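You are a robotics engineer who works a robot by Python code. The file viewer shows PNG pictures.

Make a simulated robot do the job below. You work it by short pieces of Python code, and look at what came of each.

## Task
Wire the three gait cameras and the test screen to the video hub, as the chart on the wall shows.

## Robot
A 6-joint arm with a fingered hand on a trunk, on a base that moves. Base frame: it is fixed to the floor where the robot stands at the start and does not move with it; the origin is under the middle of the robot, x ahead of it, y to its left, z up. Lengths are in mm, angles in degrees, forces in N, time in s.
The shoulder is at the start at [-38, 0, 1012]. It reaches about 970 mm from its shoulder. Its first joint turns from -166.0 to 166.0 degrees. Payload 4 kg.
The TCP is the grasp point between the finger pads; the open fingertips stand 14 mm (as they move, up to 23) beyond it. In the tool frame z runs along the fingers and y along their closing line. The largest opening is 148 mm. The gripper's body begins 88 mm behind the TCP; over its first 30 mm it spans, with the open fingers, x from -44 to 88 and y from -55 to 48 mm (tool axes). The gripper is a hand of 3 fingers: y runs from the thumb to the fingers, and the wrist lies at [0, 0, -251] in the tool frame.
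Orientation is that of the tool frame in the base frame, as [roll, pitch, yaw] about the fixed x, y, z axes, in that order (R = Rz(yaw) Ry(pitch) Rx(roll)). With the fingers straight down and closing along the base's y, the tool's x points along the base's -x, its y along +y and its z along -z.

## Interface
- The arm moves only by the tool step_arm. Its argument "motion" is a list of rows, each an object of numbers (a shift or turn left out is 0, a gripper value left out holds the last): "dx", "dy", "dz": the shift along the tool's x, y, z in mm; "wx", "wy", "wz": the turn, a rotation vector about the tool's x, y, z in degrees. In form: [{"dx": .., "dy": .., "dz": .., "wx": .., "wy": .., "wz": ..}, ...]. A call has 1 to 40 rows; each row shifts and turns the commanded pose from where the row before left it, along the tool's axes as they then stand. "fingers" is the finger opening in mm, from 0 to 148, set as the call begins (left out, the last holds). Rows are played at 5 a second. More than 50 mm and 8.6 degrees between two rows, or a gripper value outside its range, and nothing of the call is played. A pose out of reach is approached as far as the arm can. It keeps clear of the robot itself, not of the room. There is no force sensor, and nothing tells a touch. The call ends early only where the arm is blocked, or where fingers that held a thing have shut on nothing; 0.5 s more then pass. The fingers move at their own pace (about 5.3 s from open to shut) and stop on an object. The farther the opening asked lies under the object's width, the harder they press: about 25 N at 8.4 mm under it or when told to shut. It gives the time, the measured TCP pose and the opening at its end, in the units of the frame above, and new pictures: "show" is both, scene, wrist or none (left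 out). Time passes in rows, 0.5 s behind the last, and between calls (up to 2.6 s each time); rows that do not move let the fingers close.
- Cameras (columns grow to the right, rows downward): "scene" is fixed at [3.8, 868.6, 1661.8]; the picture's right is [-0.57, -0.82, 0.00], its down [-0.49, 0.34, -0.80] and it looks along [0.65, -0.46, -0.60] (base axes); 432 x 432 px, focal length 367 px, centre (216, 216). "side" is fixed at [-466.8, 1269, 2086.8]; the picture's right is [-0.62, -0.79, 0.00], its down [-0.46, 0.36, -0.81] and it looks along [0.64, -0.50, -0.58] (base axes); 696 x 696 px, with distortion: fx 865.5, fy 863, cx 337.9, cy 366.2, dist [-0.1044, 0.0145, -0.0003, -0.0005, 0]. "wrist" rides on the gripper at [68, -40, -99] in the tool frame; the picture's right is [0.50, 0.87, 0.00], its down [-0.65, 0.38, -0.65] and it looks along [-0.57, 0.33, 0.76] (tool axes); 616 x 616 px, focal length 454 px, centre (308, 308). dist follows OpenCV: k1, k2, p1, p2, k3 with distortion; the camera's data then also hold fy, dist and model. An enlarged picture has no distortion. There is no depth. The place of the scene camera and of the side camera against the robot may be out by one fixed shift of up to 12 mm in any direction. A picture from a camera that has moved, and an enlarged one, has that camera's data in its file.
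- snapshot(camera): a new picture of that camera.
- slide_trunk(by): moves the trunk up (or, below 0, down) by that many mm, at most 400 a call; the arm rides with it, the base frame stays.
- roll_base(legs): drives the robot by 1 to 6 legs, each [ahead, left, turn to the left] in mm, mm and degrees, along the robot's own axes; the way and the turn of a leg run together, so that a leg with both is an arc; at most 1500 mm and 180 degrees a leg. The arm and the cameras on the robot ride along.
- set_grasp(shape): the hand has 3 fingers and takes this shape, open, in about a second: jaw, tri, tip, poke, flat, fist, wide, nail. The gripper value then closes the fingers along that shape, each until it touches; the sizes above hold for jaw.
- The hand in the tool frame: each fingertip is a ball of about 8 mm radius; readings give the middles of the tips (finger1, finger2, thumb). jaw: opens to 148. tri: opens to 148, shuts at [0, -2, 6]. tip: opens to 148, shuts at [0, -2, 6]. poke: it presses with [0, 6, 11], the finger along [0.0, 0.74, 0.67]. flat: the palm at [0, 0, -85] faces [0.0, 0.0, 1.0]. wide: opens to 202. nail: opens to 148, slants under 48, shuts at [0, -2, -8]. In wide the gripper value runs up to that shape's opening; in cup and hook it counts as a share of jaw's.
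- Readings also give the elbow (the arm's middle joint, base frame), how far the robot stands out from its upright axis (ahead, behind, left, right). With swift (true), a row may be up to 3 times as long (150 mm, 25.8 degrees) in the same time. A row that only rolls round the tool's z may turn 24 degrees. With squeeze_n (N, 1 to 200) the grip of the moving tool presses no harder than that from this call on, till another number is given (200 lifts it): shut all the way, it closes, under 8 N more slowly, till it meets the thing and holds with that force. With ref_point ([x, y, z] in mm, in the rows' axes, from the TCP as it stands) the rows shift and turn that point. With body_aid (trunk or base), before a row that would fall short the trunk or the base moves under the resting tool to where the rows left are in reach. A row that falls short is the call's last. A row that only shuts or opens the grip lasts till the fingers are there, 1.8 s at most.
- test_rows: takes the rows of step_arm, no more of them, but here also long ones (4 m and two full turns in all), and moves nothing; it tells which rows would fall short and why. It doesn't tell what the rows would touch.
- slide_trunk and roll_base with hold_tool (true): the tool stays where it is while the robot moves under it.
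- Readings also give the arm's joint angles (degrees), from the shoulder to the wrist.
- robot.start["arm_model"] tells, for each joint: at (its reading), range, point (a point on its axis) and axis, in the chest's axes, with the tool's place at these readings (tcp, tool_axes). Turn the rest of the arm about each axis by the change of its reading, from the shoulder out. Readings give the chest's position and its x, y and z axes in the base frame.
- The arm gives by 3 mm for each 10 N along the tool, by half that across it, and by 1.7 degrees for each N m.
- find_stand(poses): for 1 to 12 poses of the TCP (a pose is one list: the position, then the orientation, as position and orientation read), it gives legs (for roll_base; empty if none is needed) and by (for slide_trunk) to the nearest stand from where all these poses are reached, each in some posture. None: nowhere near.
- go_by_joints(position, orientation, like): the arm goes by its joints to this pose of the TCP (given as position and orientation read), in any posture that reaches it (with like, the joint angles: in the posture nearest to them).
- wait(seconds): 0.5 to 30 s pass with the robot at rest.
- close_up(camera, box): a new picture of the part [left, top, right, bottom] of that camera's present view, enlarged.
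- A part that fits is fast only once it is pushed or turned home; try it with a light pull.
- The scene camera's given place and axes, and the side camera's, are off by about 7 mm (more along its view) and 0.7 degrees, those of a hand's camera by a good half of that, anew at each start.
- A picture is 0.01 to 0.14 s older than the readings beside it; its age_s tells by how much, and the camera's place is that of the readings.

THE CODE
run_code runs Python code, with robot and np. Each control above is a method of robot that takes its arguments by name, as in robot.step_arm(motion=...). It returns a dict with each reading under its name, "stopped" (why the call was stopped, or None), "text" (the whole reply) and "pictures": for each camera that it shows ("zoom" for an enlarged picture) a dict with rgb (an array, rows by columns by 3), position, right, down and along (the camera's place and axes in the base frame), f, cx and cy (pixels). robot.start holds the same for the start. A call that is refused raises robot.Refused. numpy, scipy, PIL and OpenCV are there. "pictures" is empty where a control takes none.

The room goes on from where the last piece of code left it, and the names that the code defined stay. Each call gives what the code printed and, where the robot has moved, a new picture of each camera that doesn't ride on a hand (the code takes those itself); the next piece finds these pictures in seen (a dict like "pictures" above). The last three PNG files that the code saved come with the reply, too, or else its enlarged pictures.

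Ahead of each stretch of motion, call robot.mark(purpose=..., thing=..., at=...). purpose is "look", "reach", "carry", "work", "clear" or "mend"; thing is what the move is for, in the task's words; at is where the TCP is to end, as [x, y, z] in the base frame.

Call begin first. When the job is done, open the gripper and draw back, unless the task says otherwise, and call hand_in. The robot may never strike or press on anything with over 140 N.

Request:
begin()

```text
The code runs in /workdir/runs/start0.
clock: 0.0
position: [432.3, 10.1, 1194.2]
orientation: [180.0, 0.1, -180.0]
finger_gap: 148.0
shape: jaw
fingertips: [[71.3, 41.0, 5.6], [-71.1, 41.8, 5.2], [0.1, -82.0, 5.8]]
joint angles: [-1.5, 3.7, 0.0, 68.3, -0.3, 96.9, -88.6]
elbow: [93.0, -0.6, 1366.9]
trunk travel left (down, up): [-161.0, 155.0]
robot x, y, heading: [-0.2, -0.7, 0.1]
stands out: [515.0, 315.0, 371.0, 260.0]
chest position: [-66.5, 0.2, 1018.3]
chest axes: [[0.9814, 0.0, -0.192], [0.0, 1.0, 0.0], [0.192, 0.0, 0.9814]]
at 0 s; pictures: scene, side
```

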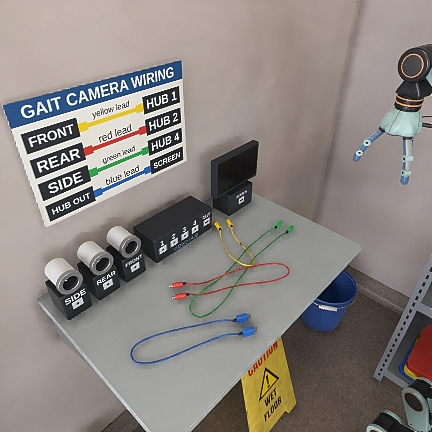

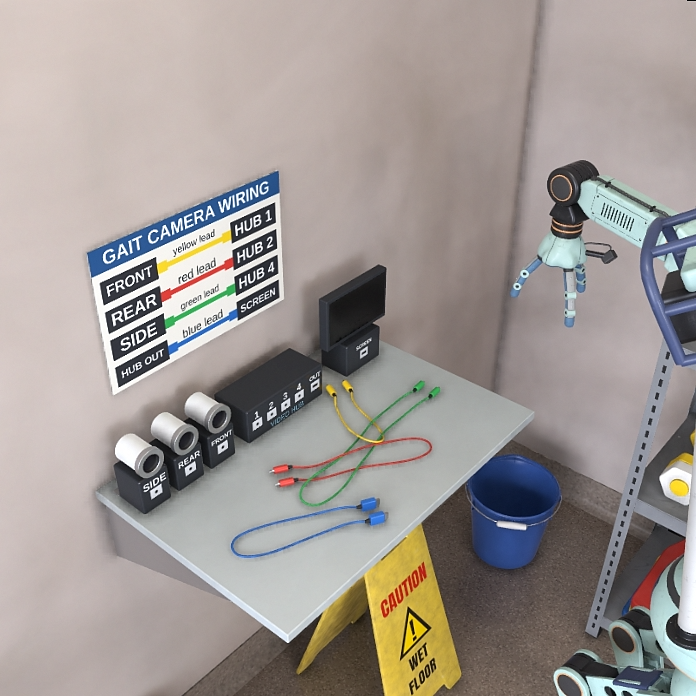

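```python
from PIL import Image
import cv2
print(robot.start.keys())
print(robot.start['arm_model'])
for k,v in robot.start['pictures'].items():
    print(k,{a:b for a,b in v.items() if a!='rgb'})
z1=robot.close_up(camera='side',box=[90,150,410,470])
z2=robot.close_up(camera='side',box=[220,350,460,590])
z3=robot.close_up(camera='scene',box=[120,190,300,370])
print(z1['text'])
print({a:b for a,b in z1['pictures']['zoom'].items() if a!='rgb'}, z1['pictures']['zoom']['rgb'].shape)
```

```text
dict_keys(['stopped', 'text', 'clock', 'position', 'orientation', 'finger_gap', 'shape', 'fingertips', 'joint angles', 'elbow', 'trunk travel left (down, up)', 'robot x, y, heading', 'stands out', 'chest position', 'chest axes', 'pictures', 'arm_model'])
{'at': [-1.5, 3.67, 0.0, 68.28, -0.29, 96.95, -88.56], 'range': [[-164.0, 164.0], [-84.0, 118.0], [0.0, 0.0], [2.0, 147.0], [-164.0, 164.0], [-115.0, 115.0], [-172.0, 172.0]], 'point': [[30.0, 0.0, -167.5], [30.0, 0.0, 0.0], [37.2, 0.2, 112.1], [91.9, 1.6, 371.2], [185.2, 4.1, 441.6], [408.6, 9.9, 514.4], [422.1, 9.9, 445.7]], 'axis': [[0.0, 0.0, -1.0], [-0.0262, 0.9997, 0.0], [0.0, 0.0, 0.0], [-0.0262, 0.9997, 0.0], [0.9505, 0.0249, 0.3098], [-0.0246, 0.9997, -0.0049], [0.1926, 0.0, -0.9813]], 'slides': [False, False, False, False, False, False, False], 'tcp': [456.9, 9.9, 268.4], 'tool_axes': [[-0.9813, 0.0, -0.1926], [0.0, 1.0, 0.0], [0.1926, 0.0, -0.9813]]}
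scene {'position': array([   3.8,  868.6, 1661.8]), 'right': array([-0.5748, -0.8183,  0.    ]), 'down': array([-0.4911,  0.345 , -0.7998]), 'along': array([ 0.6545, -0.4597, -0.6002]), 'f': 367.0, 'cx': 216.0, 'cy': 216.0, 'age_s': 0.081}
wrist {'position': array([ 363.9,  -30.7, 1292.2]), 'right': array([-4.987e-01,  8.668e-01,  2.000e-04]), 'down': array([0.6553, 0.3768, 0.6546]), 'along': array([ 0.5673,  0.3266, -0.756 ]), 'f': 454.5, 'cx': 308.0, 'cy': 308.0, 'age_s': 0.035}
side {'position': array([-466.8, 1269. , 2086.8]), 'right': array([-0.6191, -0.7853,  0.    ]), 'down': array([-0.4577,  0.3608, -0.8126]), 'along': array([ 0.6382, -0.5031, -0.5828]), 'f': 865.5, 'cx': 337.9, 'cy': 366.2, 'fy': 863.0, 'dist': array([-0.1044,  0.0145, -0.0003, -0.0005,  0.    ]), 'model': 'radial', 'age_s': 0.12}
2.14 times; it has an f, cx and cy of its own
{'position': array([-466.8, 1269. , 2086.8]), 'right': array([-0.6191, -0.7853,  0.    ]), 'down': array([-0.4577,  0.3608, -0.8126]), 'along': array([ 0.6382, -0.5031, -0.5828]), 'f': 1852.2, 'cx': 539.3, 'cy': 470.8, 'age_s': 0.12} (696, 696, 3)
at 0 s; pictures: 002_zoom.png, 003_zoom.png, 004_zoom.png
```

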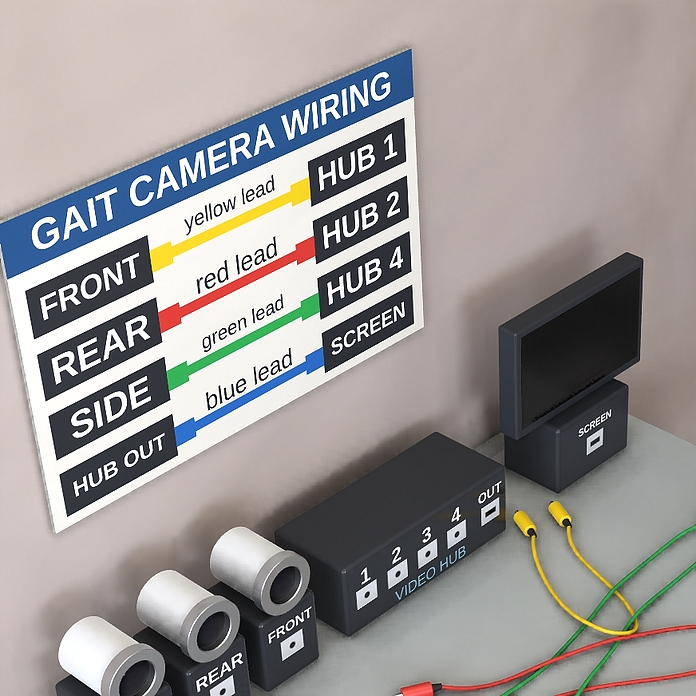

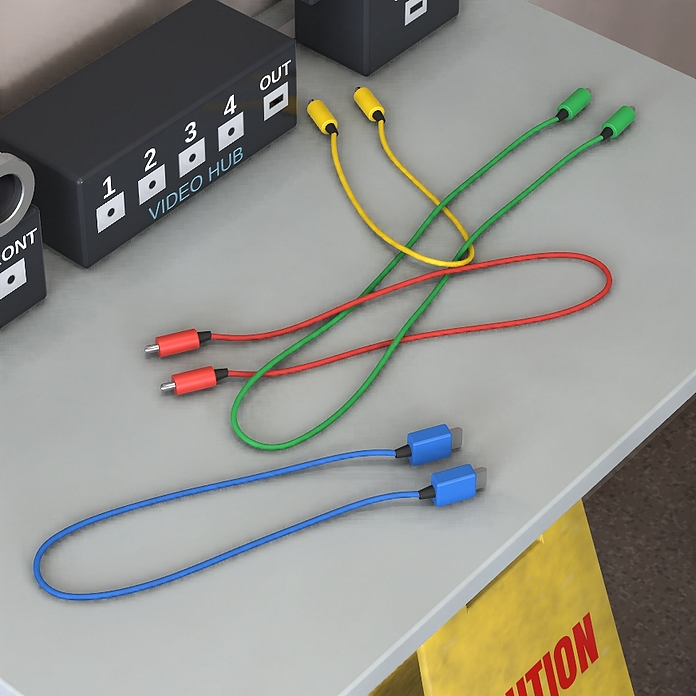

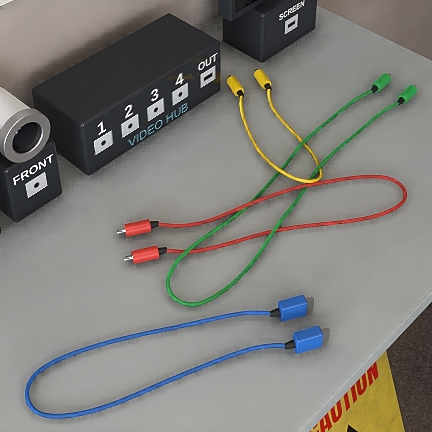

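```python
w=robot.snapshot(camera='wrist')
W0=w['pictures']['wrist']
Image.fromarray(W0['rgb']).save('w0.png')
def zoom(cam,box,name=None):
    p=robot.close_up(camera=cam,box=box)['pictures']['zoom']
    if name: Image.fromarray(p['rgb']).save(name)
    return p
a=zoom('side',[290,400,406,516],'a.png')
b=zoom('side',[230,350,346,466],'b.png')
```

```text
at 0 s; pictures: w0.png, a.png, b.png
```

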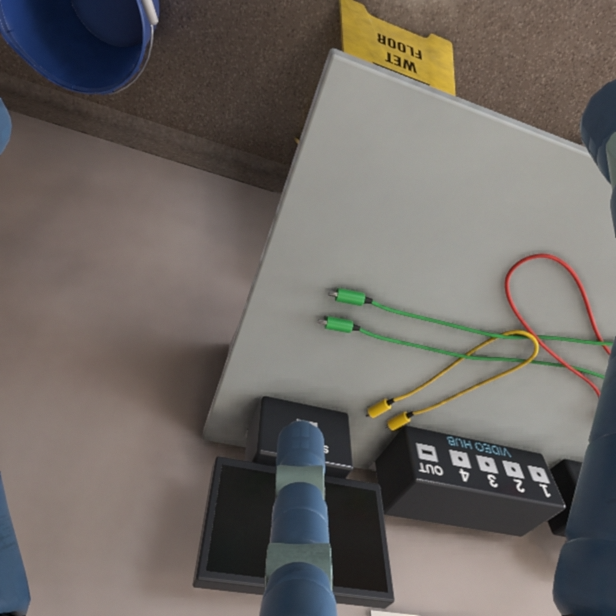

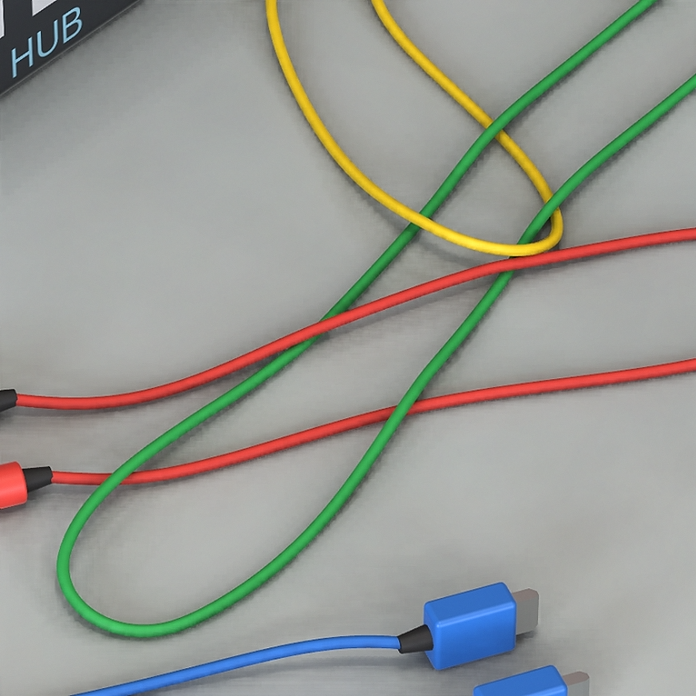

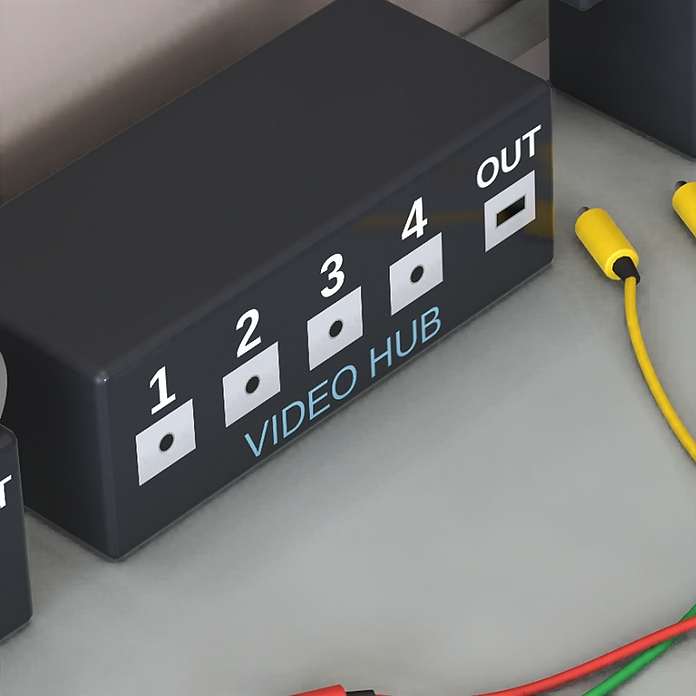

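```python
Z={}
Z['side_hub']=b
Z['w_hub']=zoom('wrist',[350,340,570,560],'a.png')
Z['w_green']=zoom('wrist',[295,260,400,365],'b.png')
Z['scene_hub']=zoom('scene',[150,195,240,285],'c.png')
```

```text
at 0 s; pictures: a.png, b.png, c.png
```

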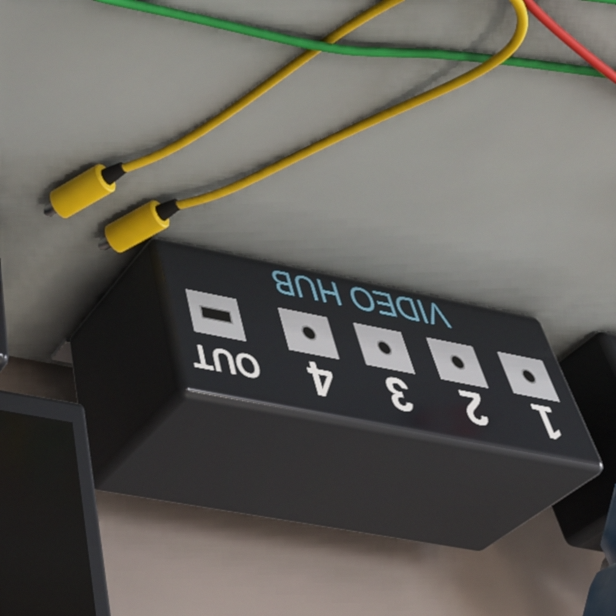

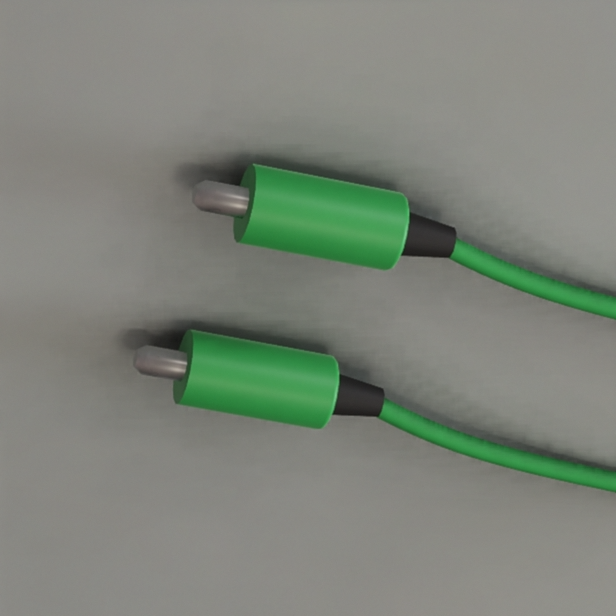

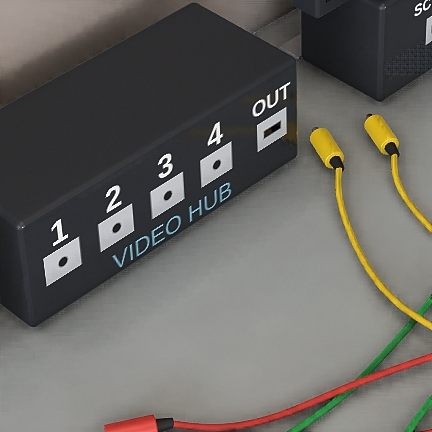

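```python
Z['side_cams']=zoom('side',[115,385,245,515],'a.png')
Z['scene_cams']=zoom('scene',[45,220,150,325],'b.png')
Z['side_scr']=zoom('side',[315,305,450,440],'c.png')
```

```text
at 0 s; pictures: a.png, b.png, c.png
```

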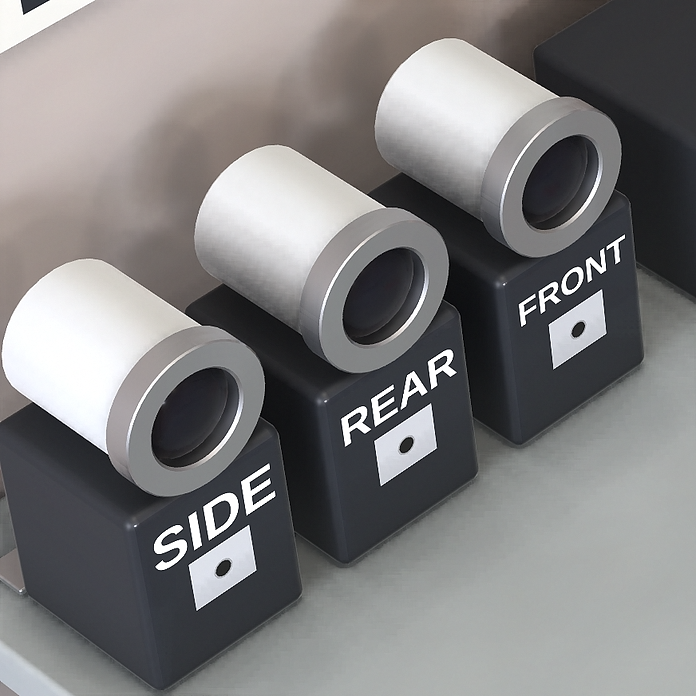

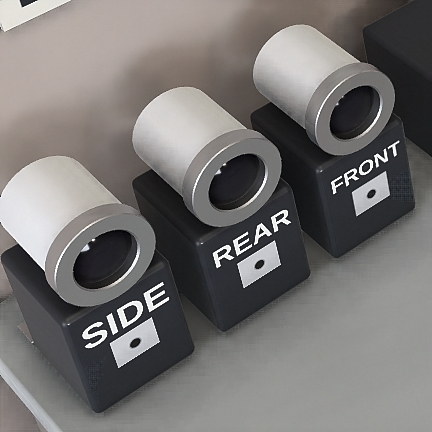

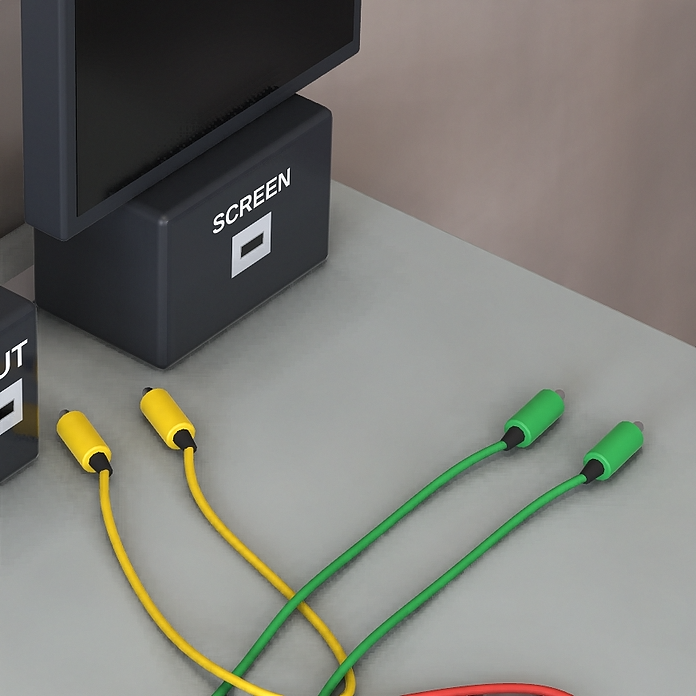

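```python
Z['side_rb']=zoom('side',[262,425,397,560],'a.png')
Z['scene_rb']=zoom('scene',[162,260,262,360],'b.png')
Z['scene_scr']=zoom('scene',[205,165,300,260],'c.png')
```

```text
at 0 s; pictures: a.png, b.png, c.png
```

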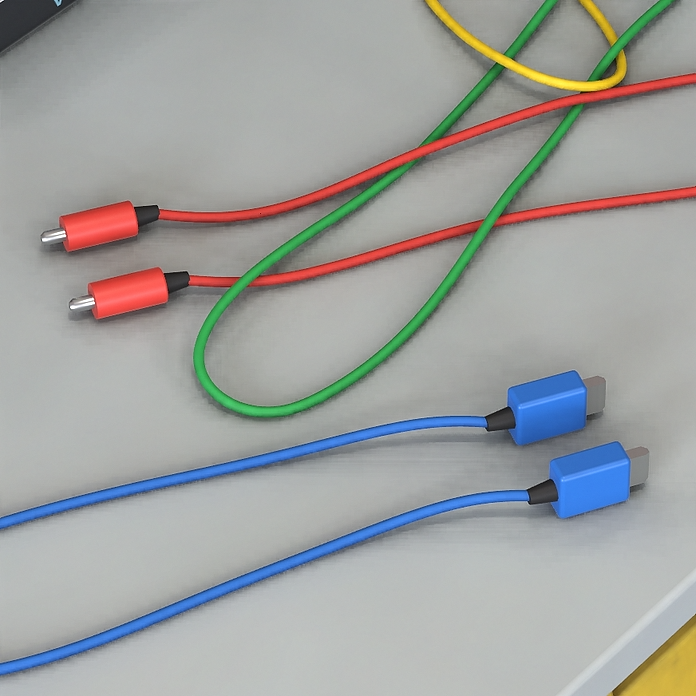

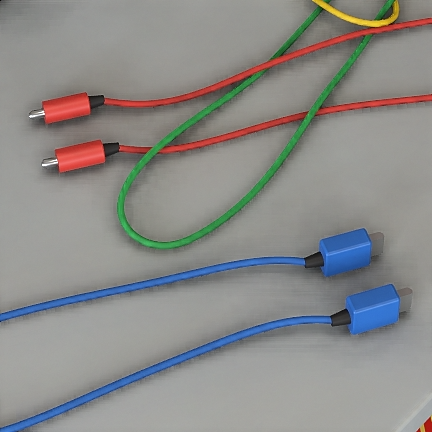

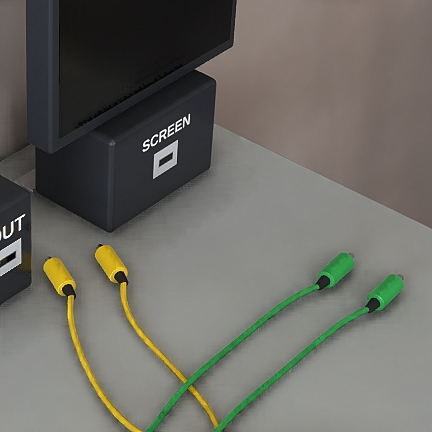

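```python
np.set_printoptions(precision=1,suppress=True,linewidth=150)
from scipy.spatial.transform import Rotation as Rot
def ray(p,uv):
    x=(uv[0]-p['cx'])/p['f']; y=(uv[1]-p['cy'])/p.get('fy',p['f'])
    if 'dist' in p:
        x,y=cv2.undistortPoints(np.array([[[x,y]]],float),np.eye(3),p['dist'])[0,0]
    d=p['along']+x*p['right']+y*p['down']
    return np.array(p['position'],float),d/np.linalg.norm(d)
def tri(obs):
    A=np.zeros((3,3));b=np.zeros(3);rs=[]
    for p,uv in obs:
        o,d=ray(p,uv);M=np.eye(3)-np.outer(d,d);A+=M;b+=M@o;rs.append((o,M))
    X=np.linalg.solve(A,b)
    return X,np.array([np.linalg.norm(M@(X-o)) for o,M in rs])
def onz(p,uv,z):
    o,d=ray(p,uv);return o+d*(z-o[2])/d[2]
def proj(p,X):
    v=np.array(X,float)-p['position']
    z=v@p['along'];x=v@p['right']/z;y=v@p['down']/z
    if 'dist' in p:
        r2=x*x+y*y;k=1+p['dist'][0]*r2+p['dist'][1]*r2*r2;x=x*k;y=y*k
    return np.stack([p['cx']+p['f']*x,p['cy']+p.get('fy',p['f'])*y],-1)
S0=robot.start['pictures']['side'];C0=robot.start['pictures']['scene']
O={
'h1':[(Z['side_hub'],(166,442)),(Z['scene_hub'],(63,261.5)),(Z['w_hub'],(529,376))],
'h2':[(Z['side_hub'],(252,384)),(Z['scene_hub'],(116,228)),(Z['w_hub'],(457.5,362))],
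'h3':[(Z['side_hub'],(335,328)),(Z['scene_hub'],(167,196)),(Z['w_hub'],(384,347.5))],
'h4':[(Z['side_hub'],(416.5,274)),(Z['scene_hub'],(216,164.5)),(Z['w_hub'],(308,333))],
'ho':[(Z['side_hub'],(510.5,211)),(Z['scene_hub'],(272,130)),(Z['w_hub'],(216,315))],
'g1r':[(Z['side_scr'],(505,444)),(Z['scene_scr'],(318,286)),(Z['w_green'],(383,403))],
'g2r':[(Z['side_scr'],(585,477)),(Z['scene_scr'],(368,309)),(Z['w_green'],(455,244))],
'y1r':[(Z['side_scr'],(105,471)),(Z['scene_scr'],(71,295)),(Z['w_hub'],(177,206))],
'y2r':[(Z['side_scr'],(189,448)),(Z['scene_scr'],(124,283)),(Z['w_hub'],(123,169))],
'front':[(Z['side_cams'],(577.5,329)),(Z['scene_cams'],(370.5,193.5))],
'rear':[(Z['side_cams'],(406,444)),(Z['scene_cams'],(260,264))],
'side':[(Z['side_cams'],(223.5,567.5)),(Z['scene_cams'],(135,342))],
'scr':[(Z['side_scr'],(252,245)),(Z['scene_scr'],(165.5,159.5))],
'tcorner':[(S0,(535,412)),(C0,(360,247)),(W0,(333,48))],
'r1r':[(Z['side_rb'],(159,213)),(Z['scene_rb'],(104,100.5))],
'r2r':[(Z['side_rb'],(188,279)),(Z['scene_rb'],(119,147))],
'b1r':[(Z['side_rb'],(487,423)),(Z['scene_rb'],(305,262.5))],
'b2r':[(Z['side_rb'],(529,496)),(Z['scene_rb'],(332,321))],
}
for k,v in O.items(): print(k,*tri(v))
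```

```text
h1 [717.5 548.1 961. ] [6.1 5.1 1. ]
h2 [725.8 507.  960.8] [6.2 5.1 1.1]
h3 [734.1 466.  960.6] [6.4 5.1 1.3]
h4 [742.4 424.6 960.4] [6.9 5.4 1.5]
ho [751.7 375.7 960.5] [7.  5.3 1.7]
g1r [635.3 192.  927. ] [7.3 7.2 0.3]
g2r [596.6 181.  927. ] [7.2 7.3 0.4]
y1r [727.  339.5 927.6] [7.4 6.3 1.1]
y2r [717.5 300.8 927.1] [7.1 6.  1.2]
front [713.7 636.7 946.2] [5.1 5.1]
rear [699.6 719.9 943.7] [4.5 4.5]
side [681.6 805.2 945.5] [4.5 4.5]
scr [ -94.8  952.  1749. ] [1.1 1.1]
tcorner [425.6  24.  911.8] [ 6.4 12.6  6.3]
r1r [635.2 524.1 883.8] [4.7 4.7]
r2r [602.6 533.5 876.2] [4.1 4.1]
b1r [471.  485.  866.7] [2. 2.]
b2r [426.7 499.9 872. ] [1.3 1.3]
at 0 s; pictures: none, as the robot has not moved
```

```python
from scipy.optimize import least_squares
def camname(p):
    if abs(p['position'][2]-2086.8)<1: return 'side'
    if abs(p['position'][2]-1661.8)<1: return 'scene'
    return 'wrist'
def corr(p,c):
    q=dict(p);B=np.stack([p['right'],p['down'],p['along']],1)
    B2=B@Rot.from_rotvec(np.radians(c[3:6])).as_matrix()
    q['position']=p['position']+B@c[:3];q['right'],q['down'],q['along']=B2.T
    return q
names=[k for k in O if k!='tcorner']
zg={'h1':0,'h2':0,'h3':0,'h4':0,'ho':0,'front':0,'rear':0,'side':0,'scr':0}
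def unpack(x):
    return {'side':x[0:6],'scene':x[6:12],'wrist':x[12:18]},x[18:20],{k:x[20+3*i:23+3*i] for i,k in enumerate(names)}
def res(x):
    C,zz,P=unpack(x);r=[]
    for k in names:
        for p,uv in O[k]:
            r+=list((proj(corr(p,C[camname(p)]),P[k])-uv)/1.0)
        r.append((P[k][2]-zz[zg.get(k,1)])/(0.3 if k[0]=='h' else 1.0 if k not in zg else 10))
    for n,s in(('side',1),('scene',1),('wrist',.4)):
        r+=list(C[n][:3]/(np.array([7,7,10])*s))+list(C[n][3:]/(0.5*s))
    return np.array(r)
x0=np.r_[np.zeros(18),960,927,np.concatenate([onz(*O[k][0],960 if k in zg else 927) for k in names])]
s=least_squares(res,x0);CC,zz,P=unpack(s.x)
print(s.cost,CC,zz)
for k in names:print(k,P[k])
def topmap(p,z,x0=300,x1=900,y0=0,y1=950,sc=1.2,name=None):
    ys=np.arange(y1,y0,-1/sc);xs=np.arange(x1,x0,-1/sc)
    Y,X=np.meshgrid(ys,xs)
    uv=proj(p,np.stack([X,Y,np.full_like(X,z)],-1)).astype(np.float32)
    im=cv2.remap(p['rgb'],uv[...,0]-.5,uv[...,1]-.5,cv2.INTER_CUBIC).copy()
    for x in range(int(np.ceil(x0/100))*100,int(x1)+1,100):
        v=int((x1-x)*sc);cv2.line(im,(0,v),(im.shape[1],v),(255,255,255),1);cv2.putText(im,str(x),(2,v-2),0,.45,(0,0,0),1)
    for y in range(int(np.ceil(y0/100))*100,int(y1)+1,100):
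        u=int((y1-y)*sc);cv2.line(im,(u,0),(u,im.shape[0]),(255,255,255),1);cv2.putText(im,str(y),(u+2,12),0,.45,(0,0,0),1)
    if name:Image.fromarray(im).save(name)
    return im
Z['side_all']=zoom('side',[90,250,540,696])
topmap(corr(Z['side_all'],CC['side']),zz[1]-4,x0=200,name='a.png');
```

```text
5.047840207073421 {'side': array([ 5.2,  1.1,  2.3,  0.3, -0.1,  0.1]), 'scene': array([-2.2,  0.2, -7. , -0. ,  0.5,  0.2]), 'wrist': array([-0.2,  0.4,  0.9, -0. ,  0.1,  0.1])} [965.  932.9]
h1 [716.5 544.2 965. ]
h2 [724.5 503.  965. ]
h3 [732.5 462.  965. ]
h4 [740.5 420.7 965. ]
ho [749.5 371.8 965.1]
g1r [631.7 189.3 933.1]
g2r [593.2 178.4 933.2]
y1r [724.4 336.  932.8]
y2r [714.7 297.4 932.6]
front [699.1 639.1 964.6]
rear [684.9 721.3 962.8]
side [667.7 805.2 963.8]
scr [781.1 208.  964.9]
r1r [595.7 544.4 932.9]
r2r [558.8 557.2 932.7]
b1r [427.9 517.  933. ]
b2r [389.6 528.6 933.2]
at 0 s; pictures: a.png
```

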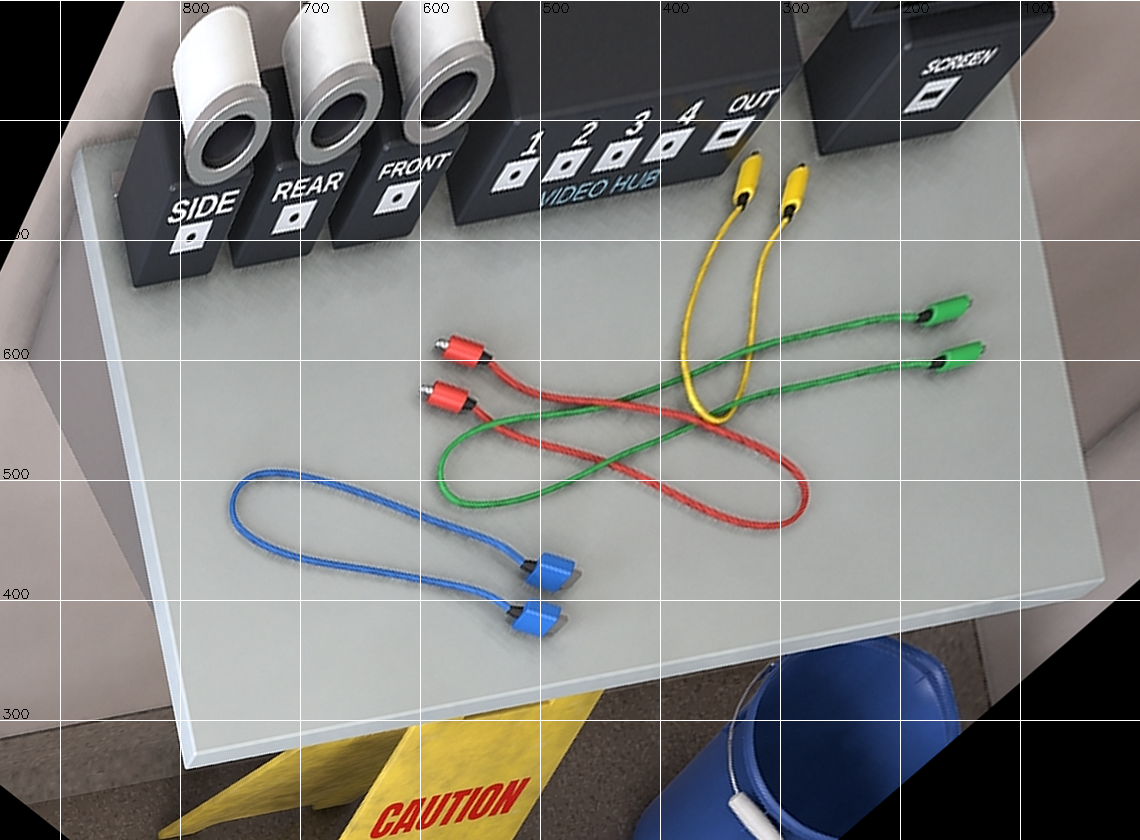

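```python
Z['side_b']=zoom('side',[345,485,400,540],'a.png')
Z['scene_b']=zoom('scene',[225,305,265,345],'b.png')
Z['w_out']=zoom('wrist',[405,425,480,500],'c.png')
```

```text
at 0 s; pictures: a.png, b.png, c.png
```

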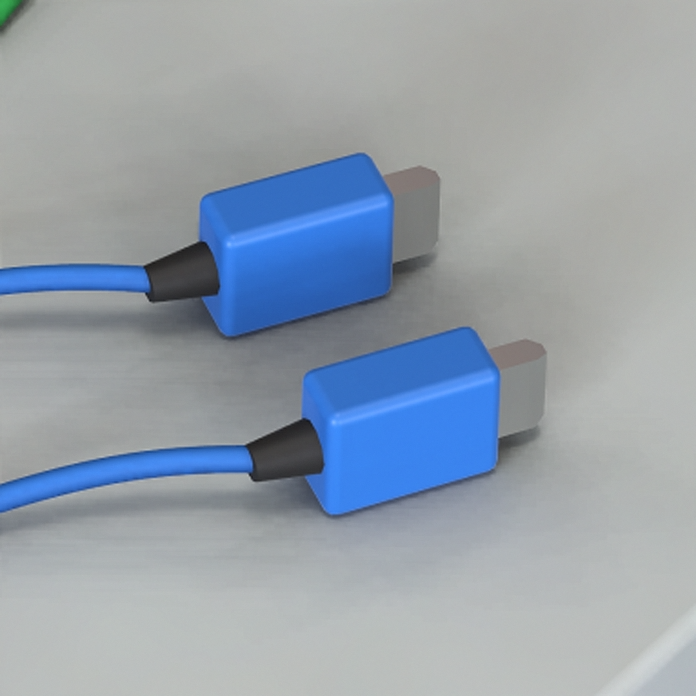

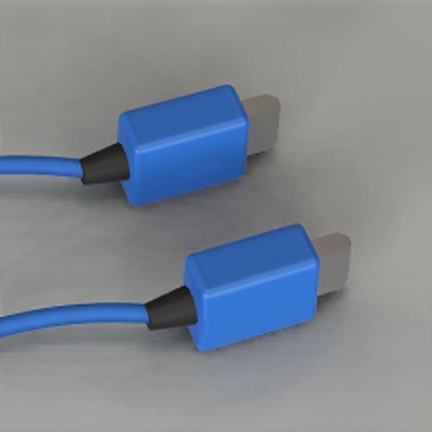

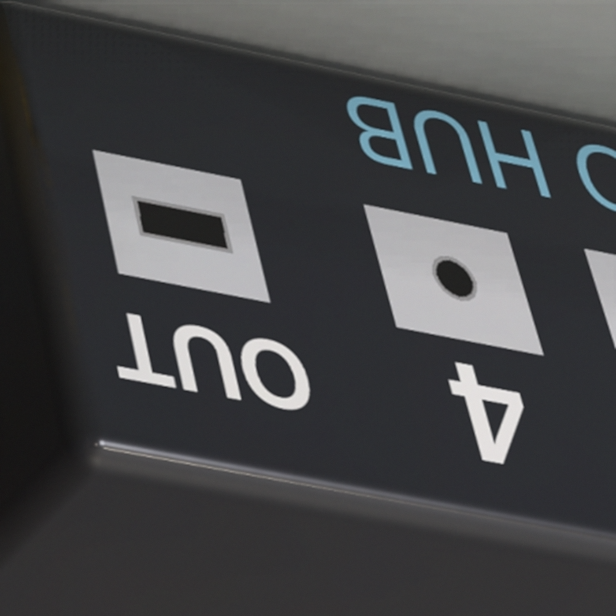

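```python
def cz(k):
    return corr(Z[k],CC[camname(Z[k])])
def onplane(p,uv,X0,n):
    o,d=ray(p,uv);return o+d*((X0-o)@n)/(d@n)
u=P['h1']-P['ho'];u/=np.linalg.norm(u);nin=np.array([u[1],-u[0],0]);print('yaw in',np.degrees(np.arctan2(nin[1],nin[0])))
B=np.stack([nin,u,[0,0,1]])
def rel(X,o='ho'): return B@(X-P[o])
for k in ['h1','h2','h3','h4','front','rear','side','scr']:print(k,rel(P[k]))
p=cz('w_out')
for uv in [(93,150),(241,180),(270,302),(118,272),(133,196),(225,214),(233,253),(139,235),(138,202),(222,218),(228,248),(142,232),(432,275),(476,283),(450,254),(458,302),(5,3),(100,443),(500,97)]:
    print(uv,rel(onplane(p,uv,P['ho'],nin)))
p=cz('side_hub')
for uv in [(116,560),(553,265),(100,378),(548,84)]:print(uv,rel(onplane(p,uv,P['ho'],nin)))
p=cz('w_green')
pts={'tip':(192,196),'f1':(255,164),'f2':(237,242),'r1':(405,194),'r2':(388,268),'boot':(455,244)}
q={k:onz(p,v,933) for k,v in pts.items()};print(q)
print('dia',np.linalg.norm(q['f1']-q['f2']),'len',np.linalg.norm(q['f1']-q['r1']),np.linalg.norm(q['f2']-q['r2']),'pin',np.linalg.norm(q['tip']-(q['f1']+q['f2'])/2),'boot',np.linalg.norm(q['boot']-(q['r1']+q['r2'])/2))
print('mm/px',np.linalg.norm(q['tip']-p['position'])/p['f'])
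p=cz('side_b')
for zt in (923,):
  for (b0,b1,t0,t1,t2,t3) in [((226,338),(392,294),(227,240),(392,196),(365,150),(200,196)),((330,518),(497,470),(331,419),(498,372),(470,324),(303,372))]:
    B0=onz(p,b0,zt);B1=onz(p,b1,zt);a=(B1-B0)/np.linalg.norm(B1-B0);n=np.cross(a,[0,0,1])
    T0=onplane(p,t0,B0,n);T1=onplane(p,t1,B0,n);T2=onz(p,t2,T0[2]);T3=onz(p,t3,T0[2])
    print(B0,B1,T0,T1,T2,T3,'len',np.linalg.norm(B1-B0),'w',np.linalg.norm(T1-T2),'yaw',np.degrees(np.arctan2(a[1],a[0])))
```

```text
yaw in 10.841542939734357
h1 [ -0.  175.5  -0.1]
h2 [  0.1 133.6  -0.1]
h3 [ 0.2 91.8 -0.1]
h4 [ 0.3 49.7 -0.1]
front [  0.7 272.   -0.5]
rear [  2.3 355.4  -2.3]
side [  1.2 441.   -1.3]
scr [   0.2 -166.8   -0.2]
(93, 150) [  0.  -13.7 -10.6]
(241, 180) [  0.   13.2 -10.6]
(270, 302) [ 0.  13.2 11.2]
(118, 272) [ -0.  -13.8  11.1]
(133, 196) [ 0.  -8.  -3.4]
(225, 214) [ 0.   8.6 -3.5]
(233, 253) [0.  8.4 3.5]
(139, 235) [ 0.  -8.5  3.6]
(138, 202) [ 0.  -7.3 -2.5]
(222, 218) [-0.   7.9 -2.6]
(228, 248) [0.  7.7 2.8]
(142, 232) [ 0.  -7.8  3. ]
(432, 275) [-0.  45.7  0.2]
(476, 283) [-0.  53.9  0.1]
(450, 254) [ 0.  50.4 -4.5]
(458, 302) [-0.  49.3  4.3]
(5, 3) [  0.  -24.8 -36. ]
(100, 443) [  0.  -23.1  41.3]
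(500, 97) [  0.   70.1 -38.2]
(116, 560) [  0.  202.6 -35.4]
(553, 265) [  0.  -22.5 -37.5]
(100, 378) [ -0.  203.1  44.6]
(548, 84) [  0.  -21.4  45.2]
{'tip': array([607.1, 132.7, 933. ]), 'f1': array([595.7, 138.4, 933. ]), 'f2': array([612., 145., 933.]), 'r1': array([588.4, 164.5, 933. ]), 'r2': array([603.8, 171.5, 933. ]), 'boot': array([593.4, 178.6, 933. ])}
dia 17.636213967195765 len 27.10017556685586 27.6874202823287 pin 9.55680861705764 boot 10.930306295928151
mm/px 0.17349076924209025
[419.5 508.9 923. ] [411.1 483.4 923. ] [419.6 509.1 943.4] [411.3 483.9 943.5] [421.4 480.6 943.4] [429.3 506.3 943.4] len 26.892723778575505 w 10.64529171870607 yaw -108.1474183454409
[381.4 520.5 923. ] [373.6 494.8 923. ] [381.5 520.8 943.5] [373.7 495.3 943.4] [383.7 492.2 943.5] [391.4 517.8 943.5] len 26.8496313787095 w 10.452668801902849 yaw -107.03192770789542
at 0 s; pictures: none, as the robot has not moved
```

```python
zoom('side',[480,150,660,330],'a.png')
zoom('scene',[220,230,432,432],'b.png')
i1=topmap(corr(S0,CC['side']),0,x0=-300,x1=1000,y0=-500,y1=1000,sc=.5)
i2=topmap(corr(C0,CC['scene']),0,x0=-300,x1=1000,y0=-500,y1=1000,sc=.5)
i3=topmap(corr(W0,CC['wrist']),0,x0=-300,x1=1000,y0=-500,y1=1000,sc=.5)
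Image.fromarray(np.hstack([i1,i2,i3])).save('c.png')
```

```text
at 0 s; pictures: a.png, b.png
```

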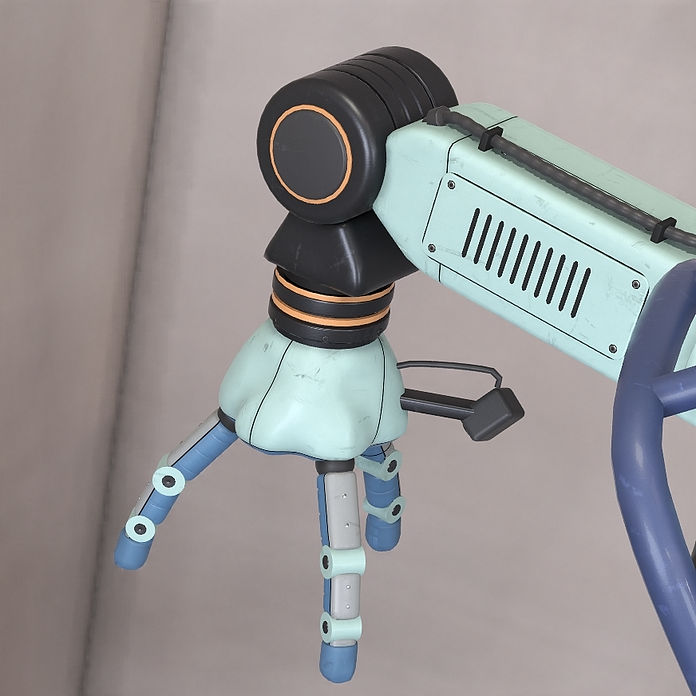

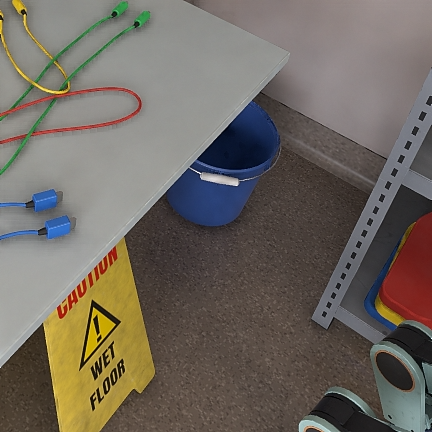

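View /workdir/runs/start0/c.png

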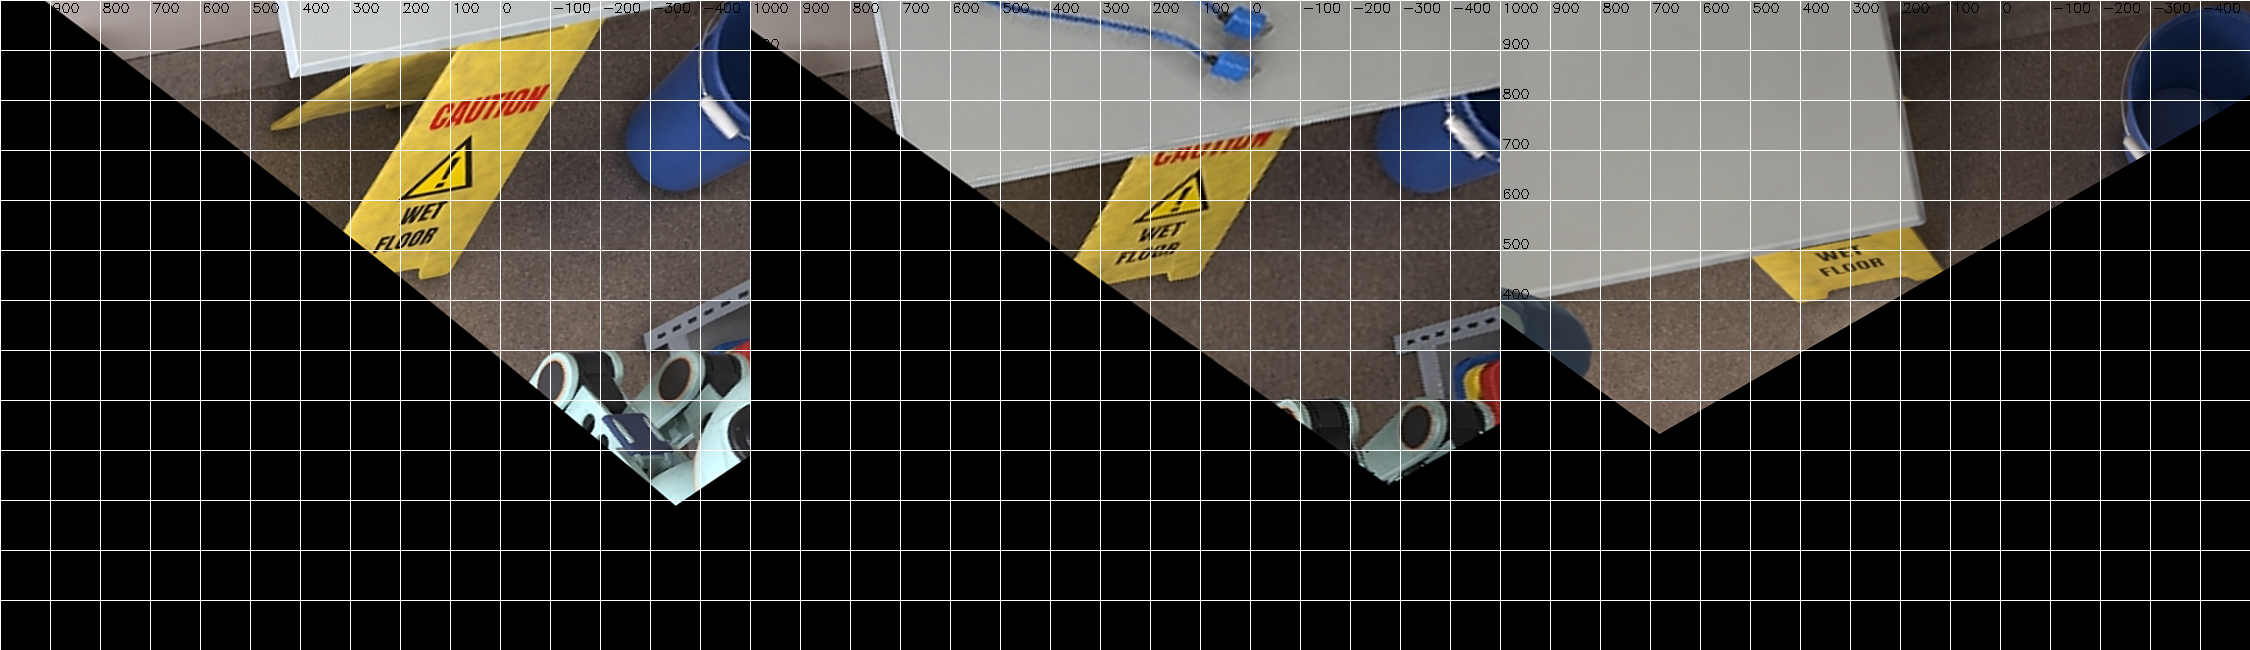

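```python
zoom('side',[400,400,696,696],'a.png')
Image.fromarray(topmap(corr(C0,CC['scene']),0,x0=-100,x1=1000,y0=-600,y1=700,sc=.7)).save('b.png')
for nm,p,uv in [('sign foot R',corr(C0,CC['scene']),(296,406)),('sign foot R',corr(S0,CC['side']),(461,690)),('rack foot',corr(S0,CC['side']),(590,634)),('sign w L',corr(W0,CC['wrist']),(341,0)),('sign w R',corr(W0,CC['wrist']),(452,42))]:
    print(nm,onz(p,uv,0))
```

```text
sign foot R [442.8 113.8   0. ]
sign foot R [420.6 138.6   0. ]
rack foot [ 315.9 -289.3    0. ]
sign w L [458.  116.2   0. ]
sign w R [393.6 403.7   0. ]
at 0 s; pictures: a.png, b.png
```

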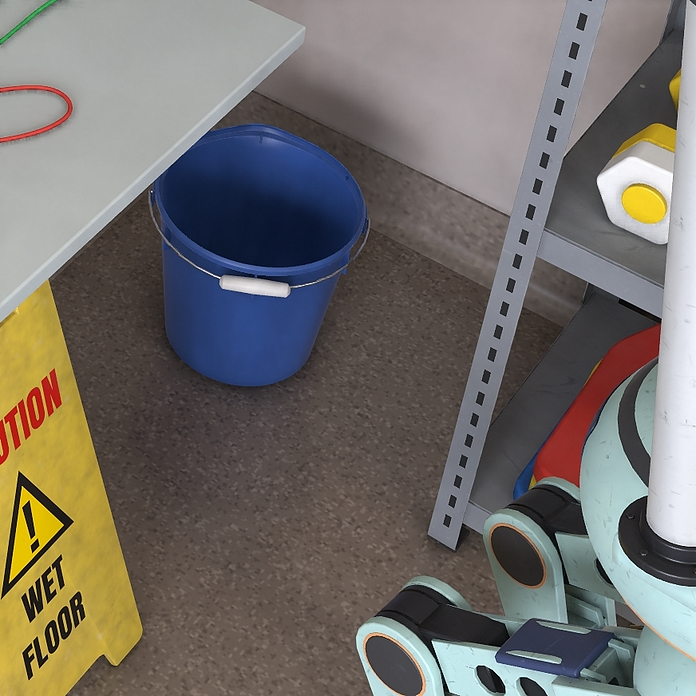

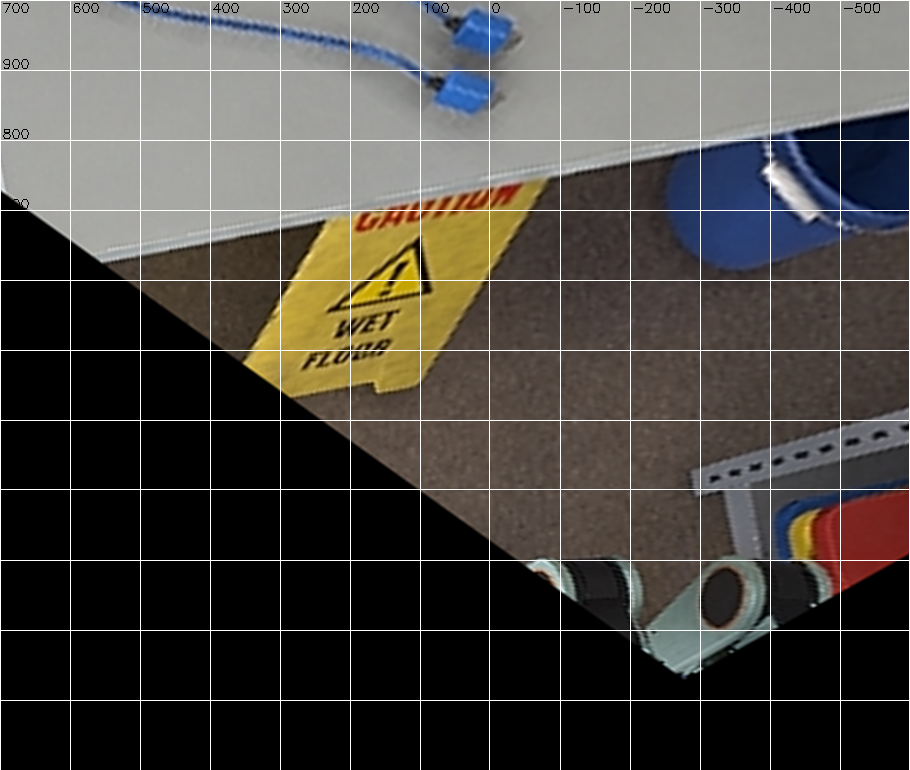

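```python
AM=robot.start['arm_model'];JI=[0,1,3,4,5,6]
at=np.array(AM['at'])[JI];rng=np.array(AM['range'])[JI];pt=np.array(AM['point'])[JI];ax=np.array(AM['axis'])[JI];ax/=np.linalg.norm(ax,axis=1)[:,None]
def fk(q):
    R=np.eye(3);t=np.zeros(3)
    for i in range(6):
        Ri=Rot.from_rotvec(ax[i]*np.radians(q[i]-at[i])).as_matrix()
        t=t+R@(pt[i]-Ri@pt[i]);R=R@Ri
    return R@np.array(AM['tcp'])+t,R@np.array(AM['tool_axes']).T
def ik(p,R,cp,cR,q0):
    pc=cR.T@(p-cp);Rc=cR.T@R
    def f(q):
        a,b=fk(q);return np.r_[a-pc,200*Rot.from_matrix(Rc.T@b).as_rotvec()]
    s=least_squares(f,np.clip(q0,rng[:,0]+.1,rng[:,1]-.1),bounds=(rng[:,0],rng[:,1]));return s.x,np.sqrt(2*s.cost)
K=np.array([0,0,1.])
def hd(psi): return np.array([np.cos(np.radians(psi)),np.sin(np.radians(psi)),0])
E1=np.array([np.cos(np.pi/6),.5,0])   # finger1's radial direction in tool frame
def Rtool(psi,th):
    n=hd(psi);s,c=np.sin(np.radians(th)),np.cos(np.radians(th))
    z=s*n-c*K;e=c*n+s*K
    return np.stack([e,np.cross(z,e),z],1)@np.stack([E1,np.cross(K,E1),K],1).T
cp0=np.array(robot.start['chest position']);cR0=np.array(robot.start['chest axes']).T
poses=[('r1',[600,560,934],72),('h2',P['h2']-20*nin,11),('rear',P['rear']-20*nin,11),('y1',[740,332,934],-14),('front',P['front']-20*nin,11),('h1',P['h1']-20*nin,11),('g1',[636,174,934],-74),('side',P['side']-20*nin,11),('h4',P['h4']-20*nin,11),('b2',[385,514,934],-107),('ho',P['ho']-20*nin,11),('scr',P['scr']-20*nin,11)]
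for bx,by,bh,dz in [(0,400,0,0),(0,420,11,-80),(40,430,11,-150)]:
    Rb=Rot.from_euler('z',bh,degrees=True).as_matrix()
    print(bx,by,bh,dz)
    for nme,p,psi in poses:
        q,e=ik(np.array(p,float),Rtool(psi,50),Rb@cp0+[bx,by,dz],Rb@cR0,np.array([0,30,60,psi*.7,30,60-psi]))
        print('  ',nme,q,round(e,1))
```

```text
0 400 0 0
   r1 [  2.4  30.4  84.6  62.1  57.2 -51.9] 0.0
   h2 [-6.8 25.2 88.7 24.8  5.8 31.6] 0.0
   rear [-30.2  30.7  81.3 -64.9  19.8 131.5] 0.0
   y1 [  2.2  32.2  81.1 -54.7  10.8 122.2] 0.0
   front [-21.8  26.8  86.9 -61.2  12.1 124.3] 0.0
   h1 [-11.4  25.   89.1 -17.5   5.2  75.9] 0.0
   g1 [  4.   36.9  72.1 -58.6  56.4 163.2] 0.0
   side [-38.   36.2  72.4 -62.5  28.  131.8] 0.0
   h4 [ 2.1 26.9 85.4 54.8 12.6 -2.3] 0.0
   b2 [-25.8  31.4  77.8 -28.1  99.5 172. ] 122.9
   ho [ 7.2 28.8 82.  58.  17.3 -7.5] 0.0
   scr [22.  41.2 59.6 53.6 34.7 -7.2] 0.0
0 420 11 -80
   r1 [ 15.7  25.4  80.   59.2  64.7 -43.7] 0.0
   h2 [ 6.4 19.8 83.6 20.  16.6 37.6] 0.0
   rear [-18.   24.1  77.4 -41.3  24.2 107.7] 0.0
   y1 [ 15.4  27.4  76.4 -19.4  17.1  87.2] 0.0
   front [ -9.2  20.5  82.6 -26.9  18.   90.2] 0.0
   h1 [ 1.7 19.4 84.3  5.6 15.4 53.8] 0.0
   g1 [ 17.2  32.7  66.9 -51.2  59.8 151.8] 0.0
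   side [-26.3  29.6  68.6 -46.6  32.3 115.3] 0.0
   h4 [15.6 22.4 79.7 38.5 22.2 15.9] 0.0
   b2 [-15.2  24.8  75.3 -30.8 107.  172. ] 102.3
   ho [20.7 24.9 75.9 43.9 26.5  9. ] 0.0
   scr [35.3 40.5 49.9 46.6 44.2  3.9] 0.0
40 430 11 -150
   r1 [ 17.6  16.   83.8  57.2  69.3 -39.7] 0.0
   h2 [ 7.5 10.7 86.2 16.8 23.1 40.8] 0.0
   rear [-19.7  15.2  80.5 -36.5  29.8 102.5] 0.0
   y1 [ 17.3  18.1  80.5 -10.8  21.7  77.7] 0.0
   front [-10.   11.4  85.4 -21.8  24.1  84.9] 0.0
   h1 [ 2.2 10.2 86.9  5.1 21.9 54.2] 0.0
   g1 [ 19.1  23.3  71.9 -48.8  61.1 146.6] 0.0
   side [-28.7  21.   72.  -43.5  37.7 111.8] 0.0
   h4 [17.6 13.6 82.3 33.8 28.4 20.7] 0.0
   b2 [-16.9  14.4  80.3 -32.1 111.5 172. ] 96.3
   ho [23.2 16.4 78.5 39.8 32.5 13.3] 0.0
   scr [38.6 32.6 53.4 45.9 49.5  5.1] 0.0
at 0 s; pictures: none, as the robot has not moved
```

```python
def eul(R): return Rot.from_matrix(R).as_euler('xyz',degrees=True)
def mat(e): return Rot.from_euler('xyz',e,degrees=True).as_matrix()
r=robot.find_stand(poses=[list(map(float,p))+list(map(float,eul(Rtool(psi,50)))) for _,p,psi in poses]);print(r['text'])
r=robot.find_stand(poses=[[0.,1300.,1000.,180.,0.,180.]]);print(r['text'])
r=robot.find_stand(poses=[[100.,1100.,1000.,180.,0.,180.]]);print(r['text'])
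p=cz('side_cams')
for k,c,b in [('side',(197,417),(172,496)),('rear',(383,298),(362,374)),('front',(562,183),(542,257))]:
    print(k,rel(onplane(p,c,P[k],u),k),rel(onplane(p,(c[0]+4,b[1]-8),P[k],u),k))
```

```text
legs: [[75.0, 375.0, 0.0]]
by: 0.0
legs: [[-75.0, 825.0, 0.0]]
by: 0.0
legs: [[0.0, 600.0, 0.0]]
by: 0.0
side [ 0.4 -0.  70.5] [ 5.5 -0.  34.5]
rear [ 2.  -0.  68.6] [ 5.1  0.  34.8]
front [ 0.1 -0.  70.3] [ 1.8  0.  38. ]
at 0 s; pictures: scene, side
```

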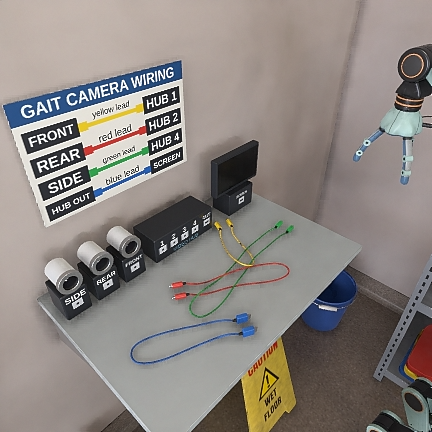

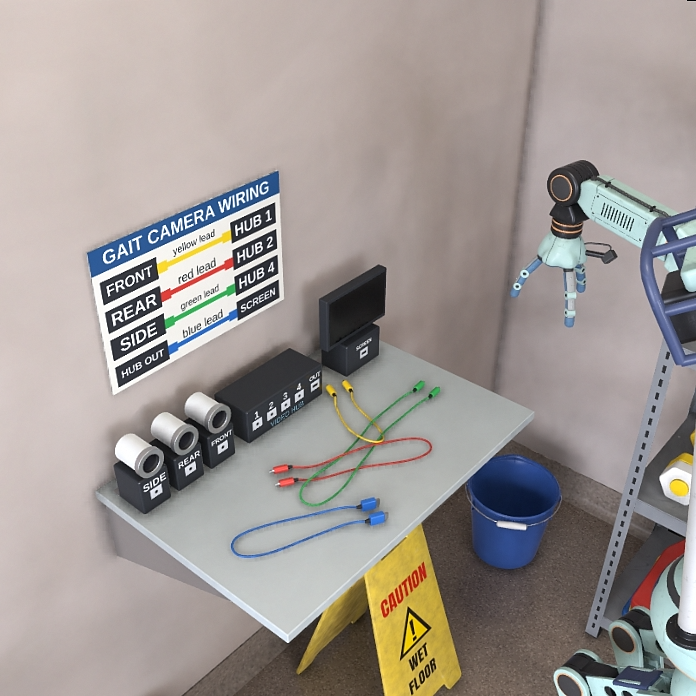

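```python
robot.mark(purpose='reach',thing='red lead plug',at=[455,480,1075])
r=robot.roll_base(legs=[[60,390,11]]);print(r['text'])
WP=[(robot.start,W0)]
def snap(name=None):
    p=robot.snapshot(camera='wrist')['pictures']['wrist']
    if name:Image.fromarray(p['rgb']).save(name)
    return p
cur=r;W1=snap('a.png');WP.append((cur,W1))
```

```text
clock: 4.2
position: [446.4, 485.8, 1192.8]
orientation: [-180.0, 0.0, -169.1]
finger_gap: 148.0
shape: jaw
fingertips: [[71.3, 41.0, 5.6], [-71.1, 41.8, 5.2], [0.1, -82.0, 5.8]]
joint angles: [-1.5, 3.7, 0.0, 68.3, -0.3, 96.9, -88.6]
elbow: [114.2, 411.6, 1365.8]
trunk travel left (down, up): [-161.0, 155.0]
robot x, y, heading: [20.4, 391.4, 10.9]
stands out: [515.0, 315.0, 371.0, 260.0]
chest position: [-43.6, 382.3, 1017.0]
chest axes: [[0.9638, 0.1848, -0.1921], [-0.1884, 0.9821, -0.0002], [0.1886, 0.0364, 0.9814]]
at 4 s; pictures: scene, side, a.png
```

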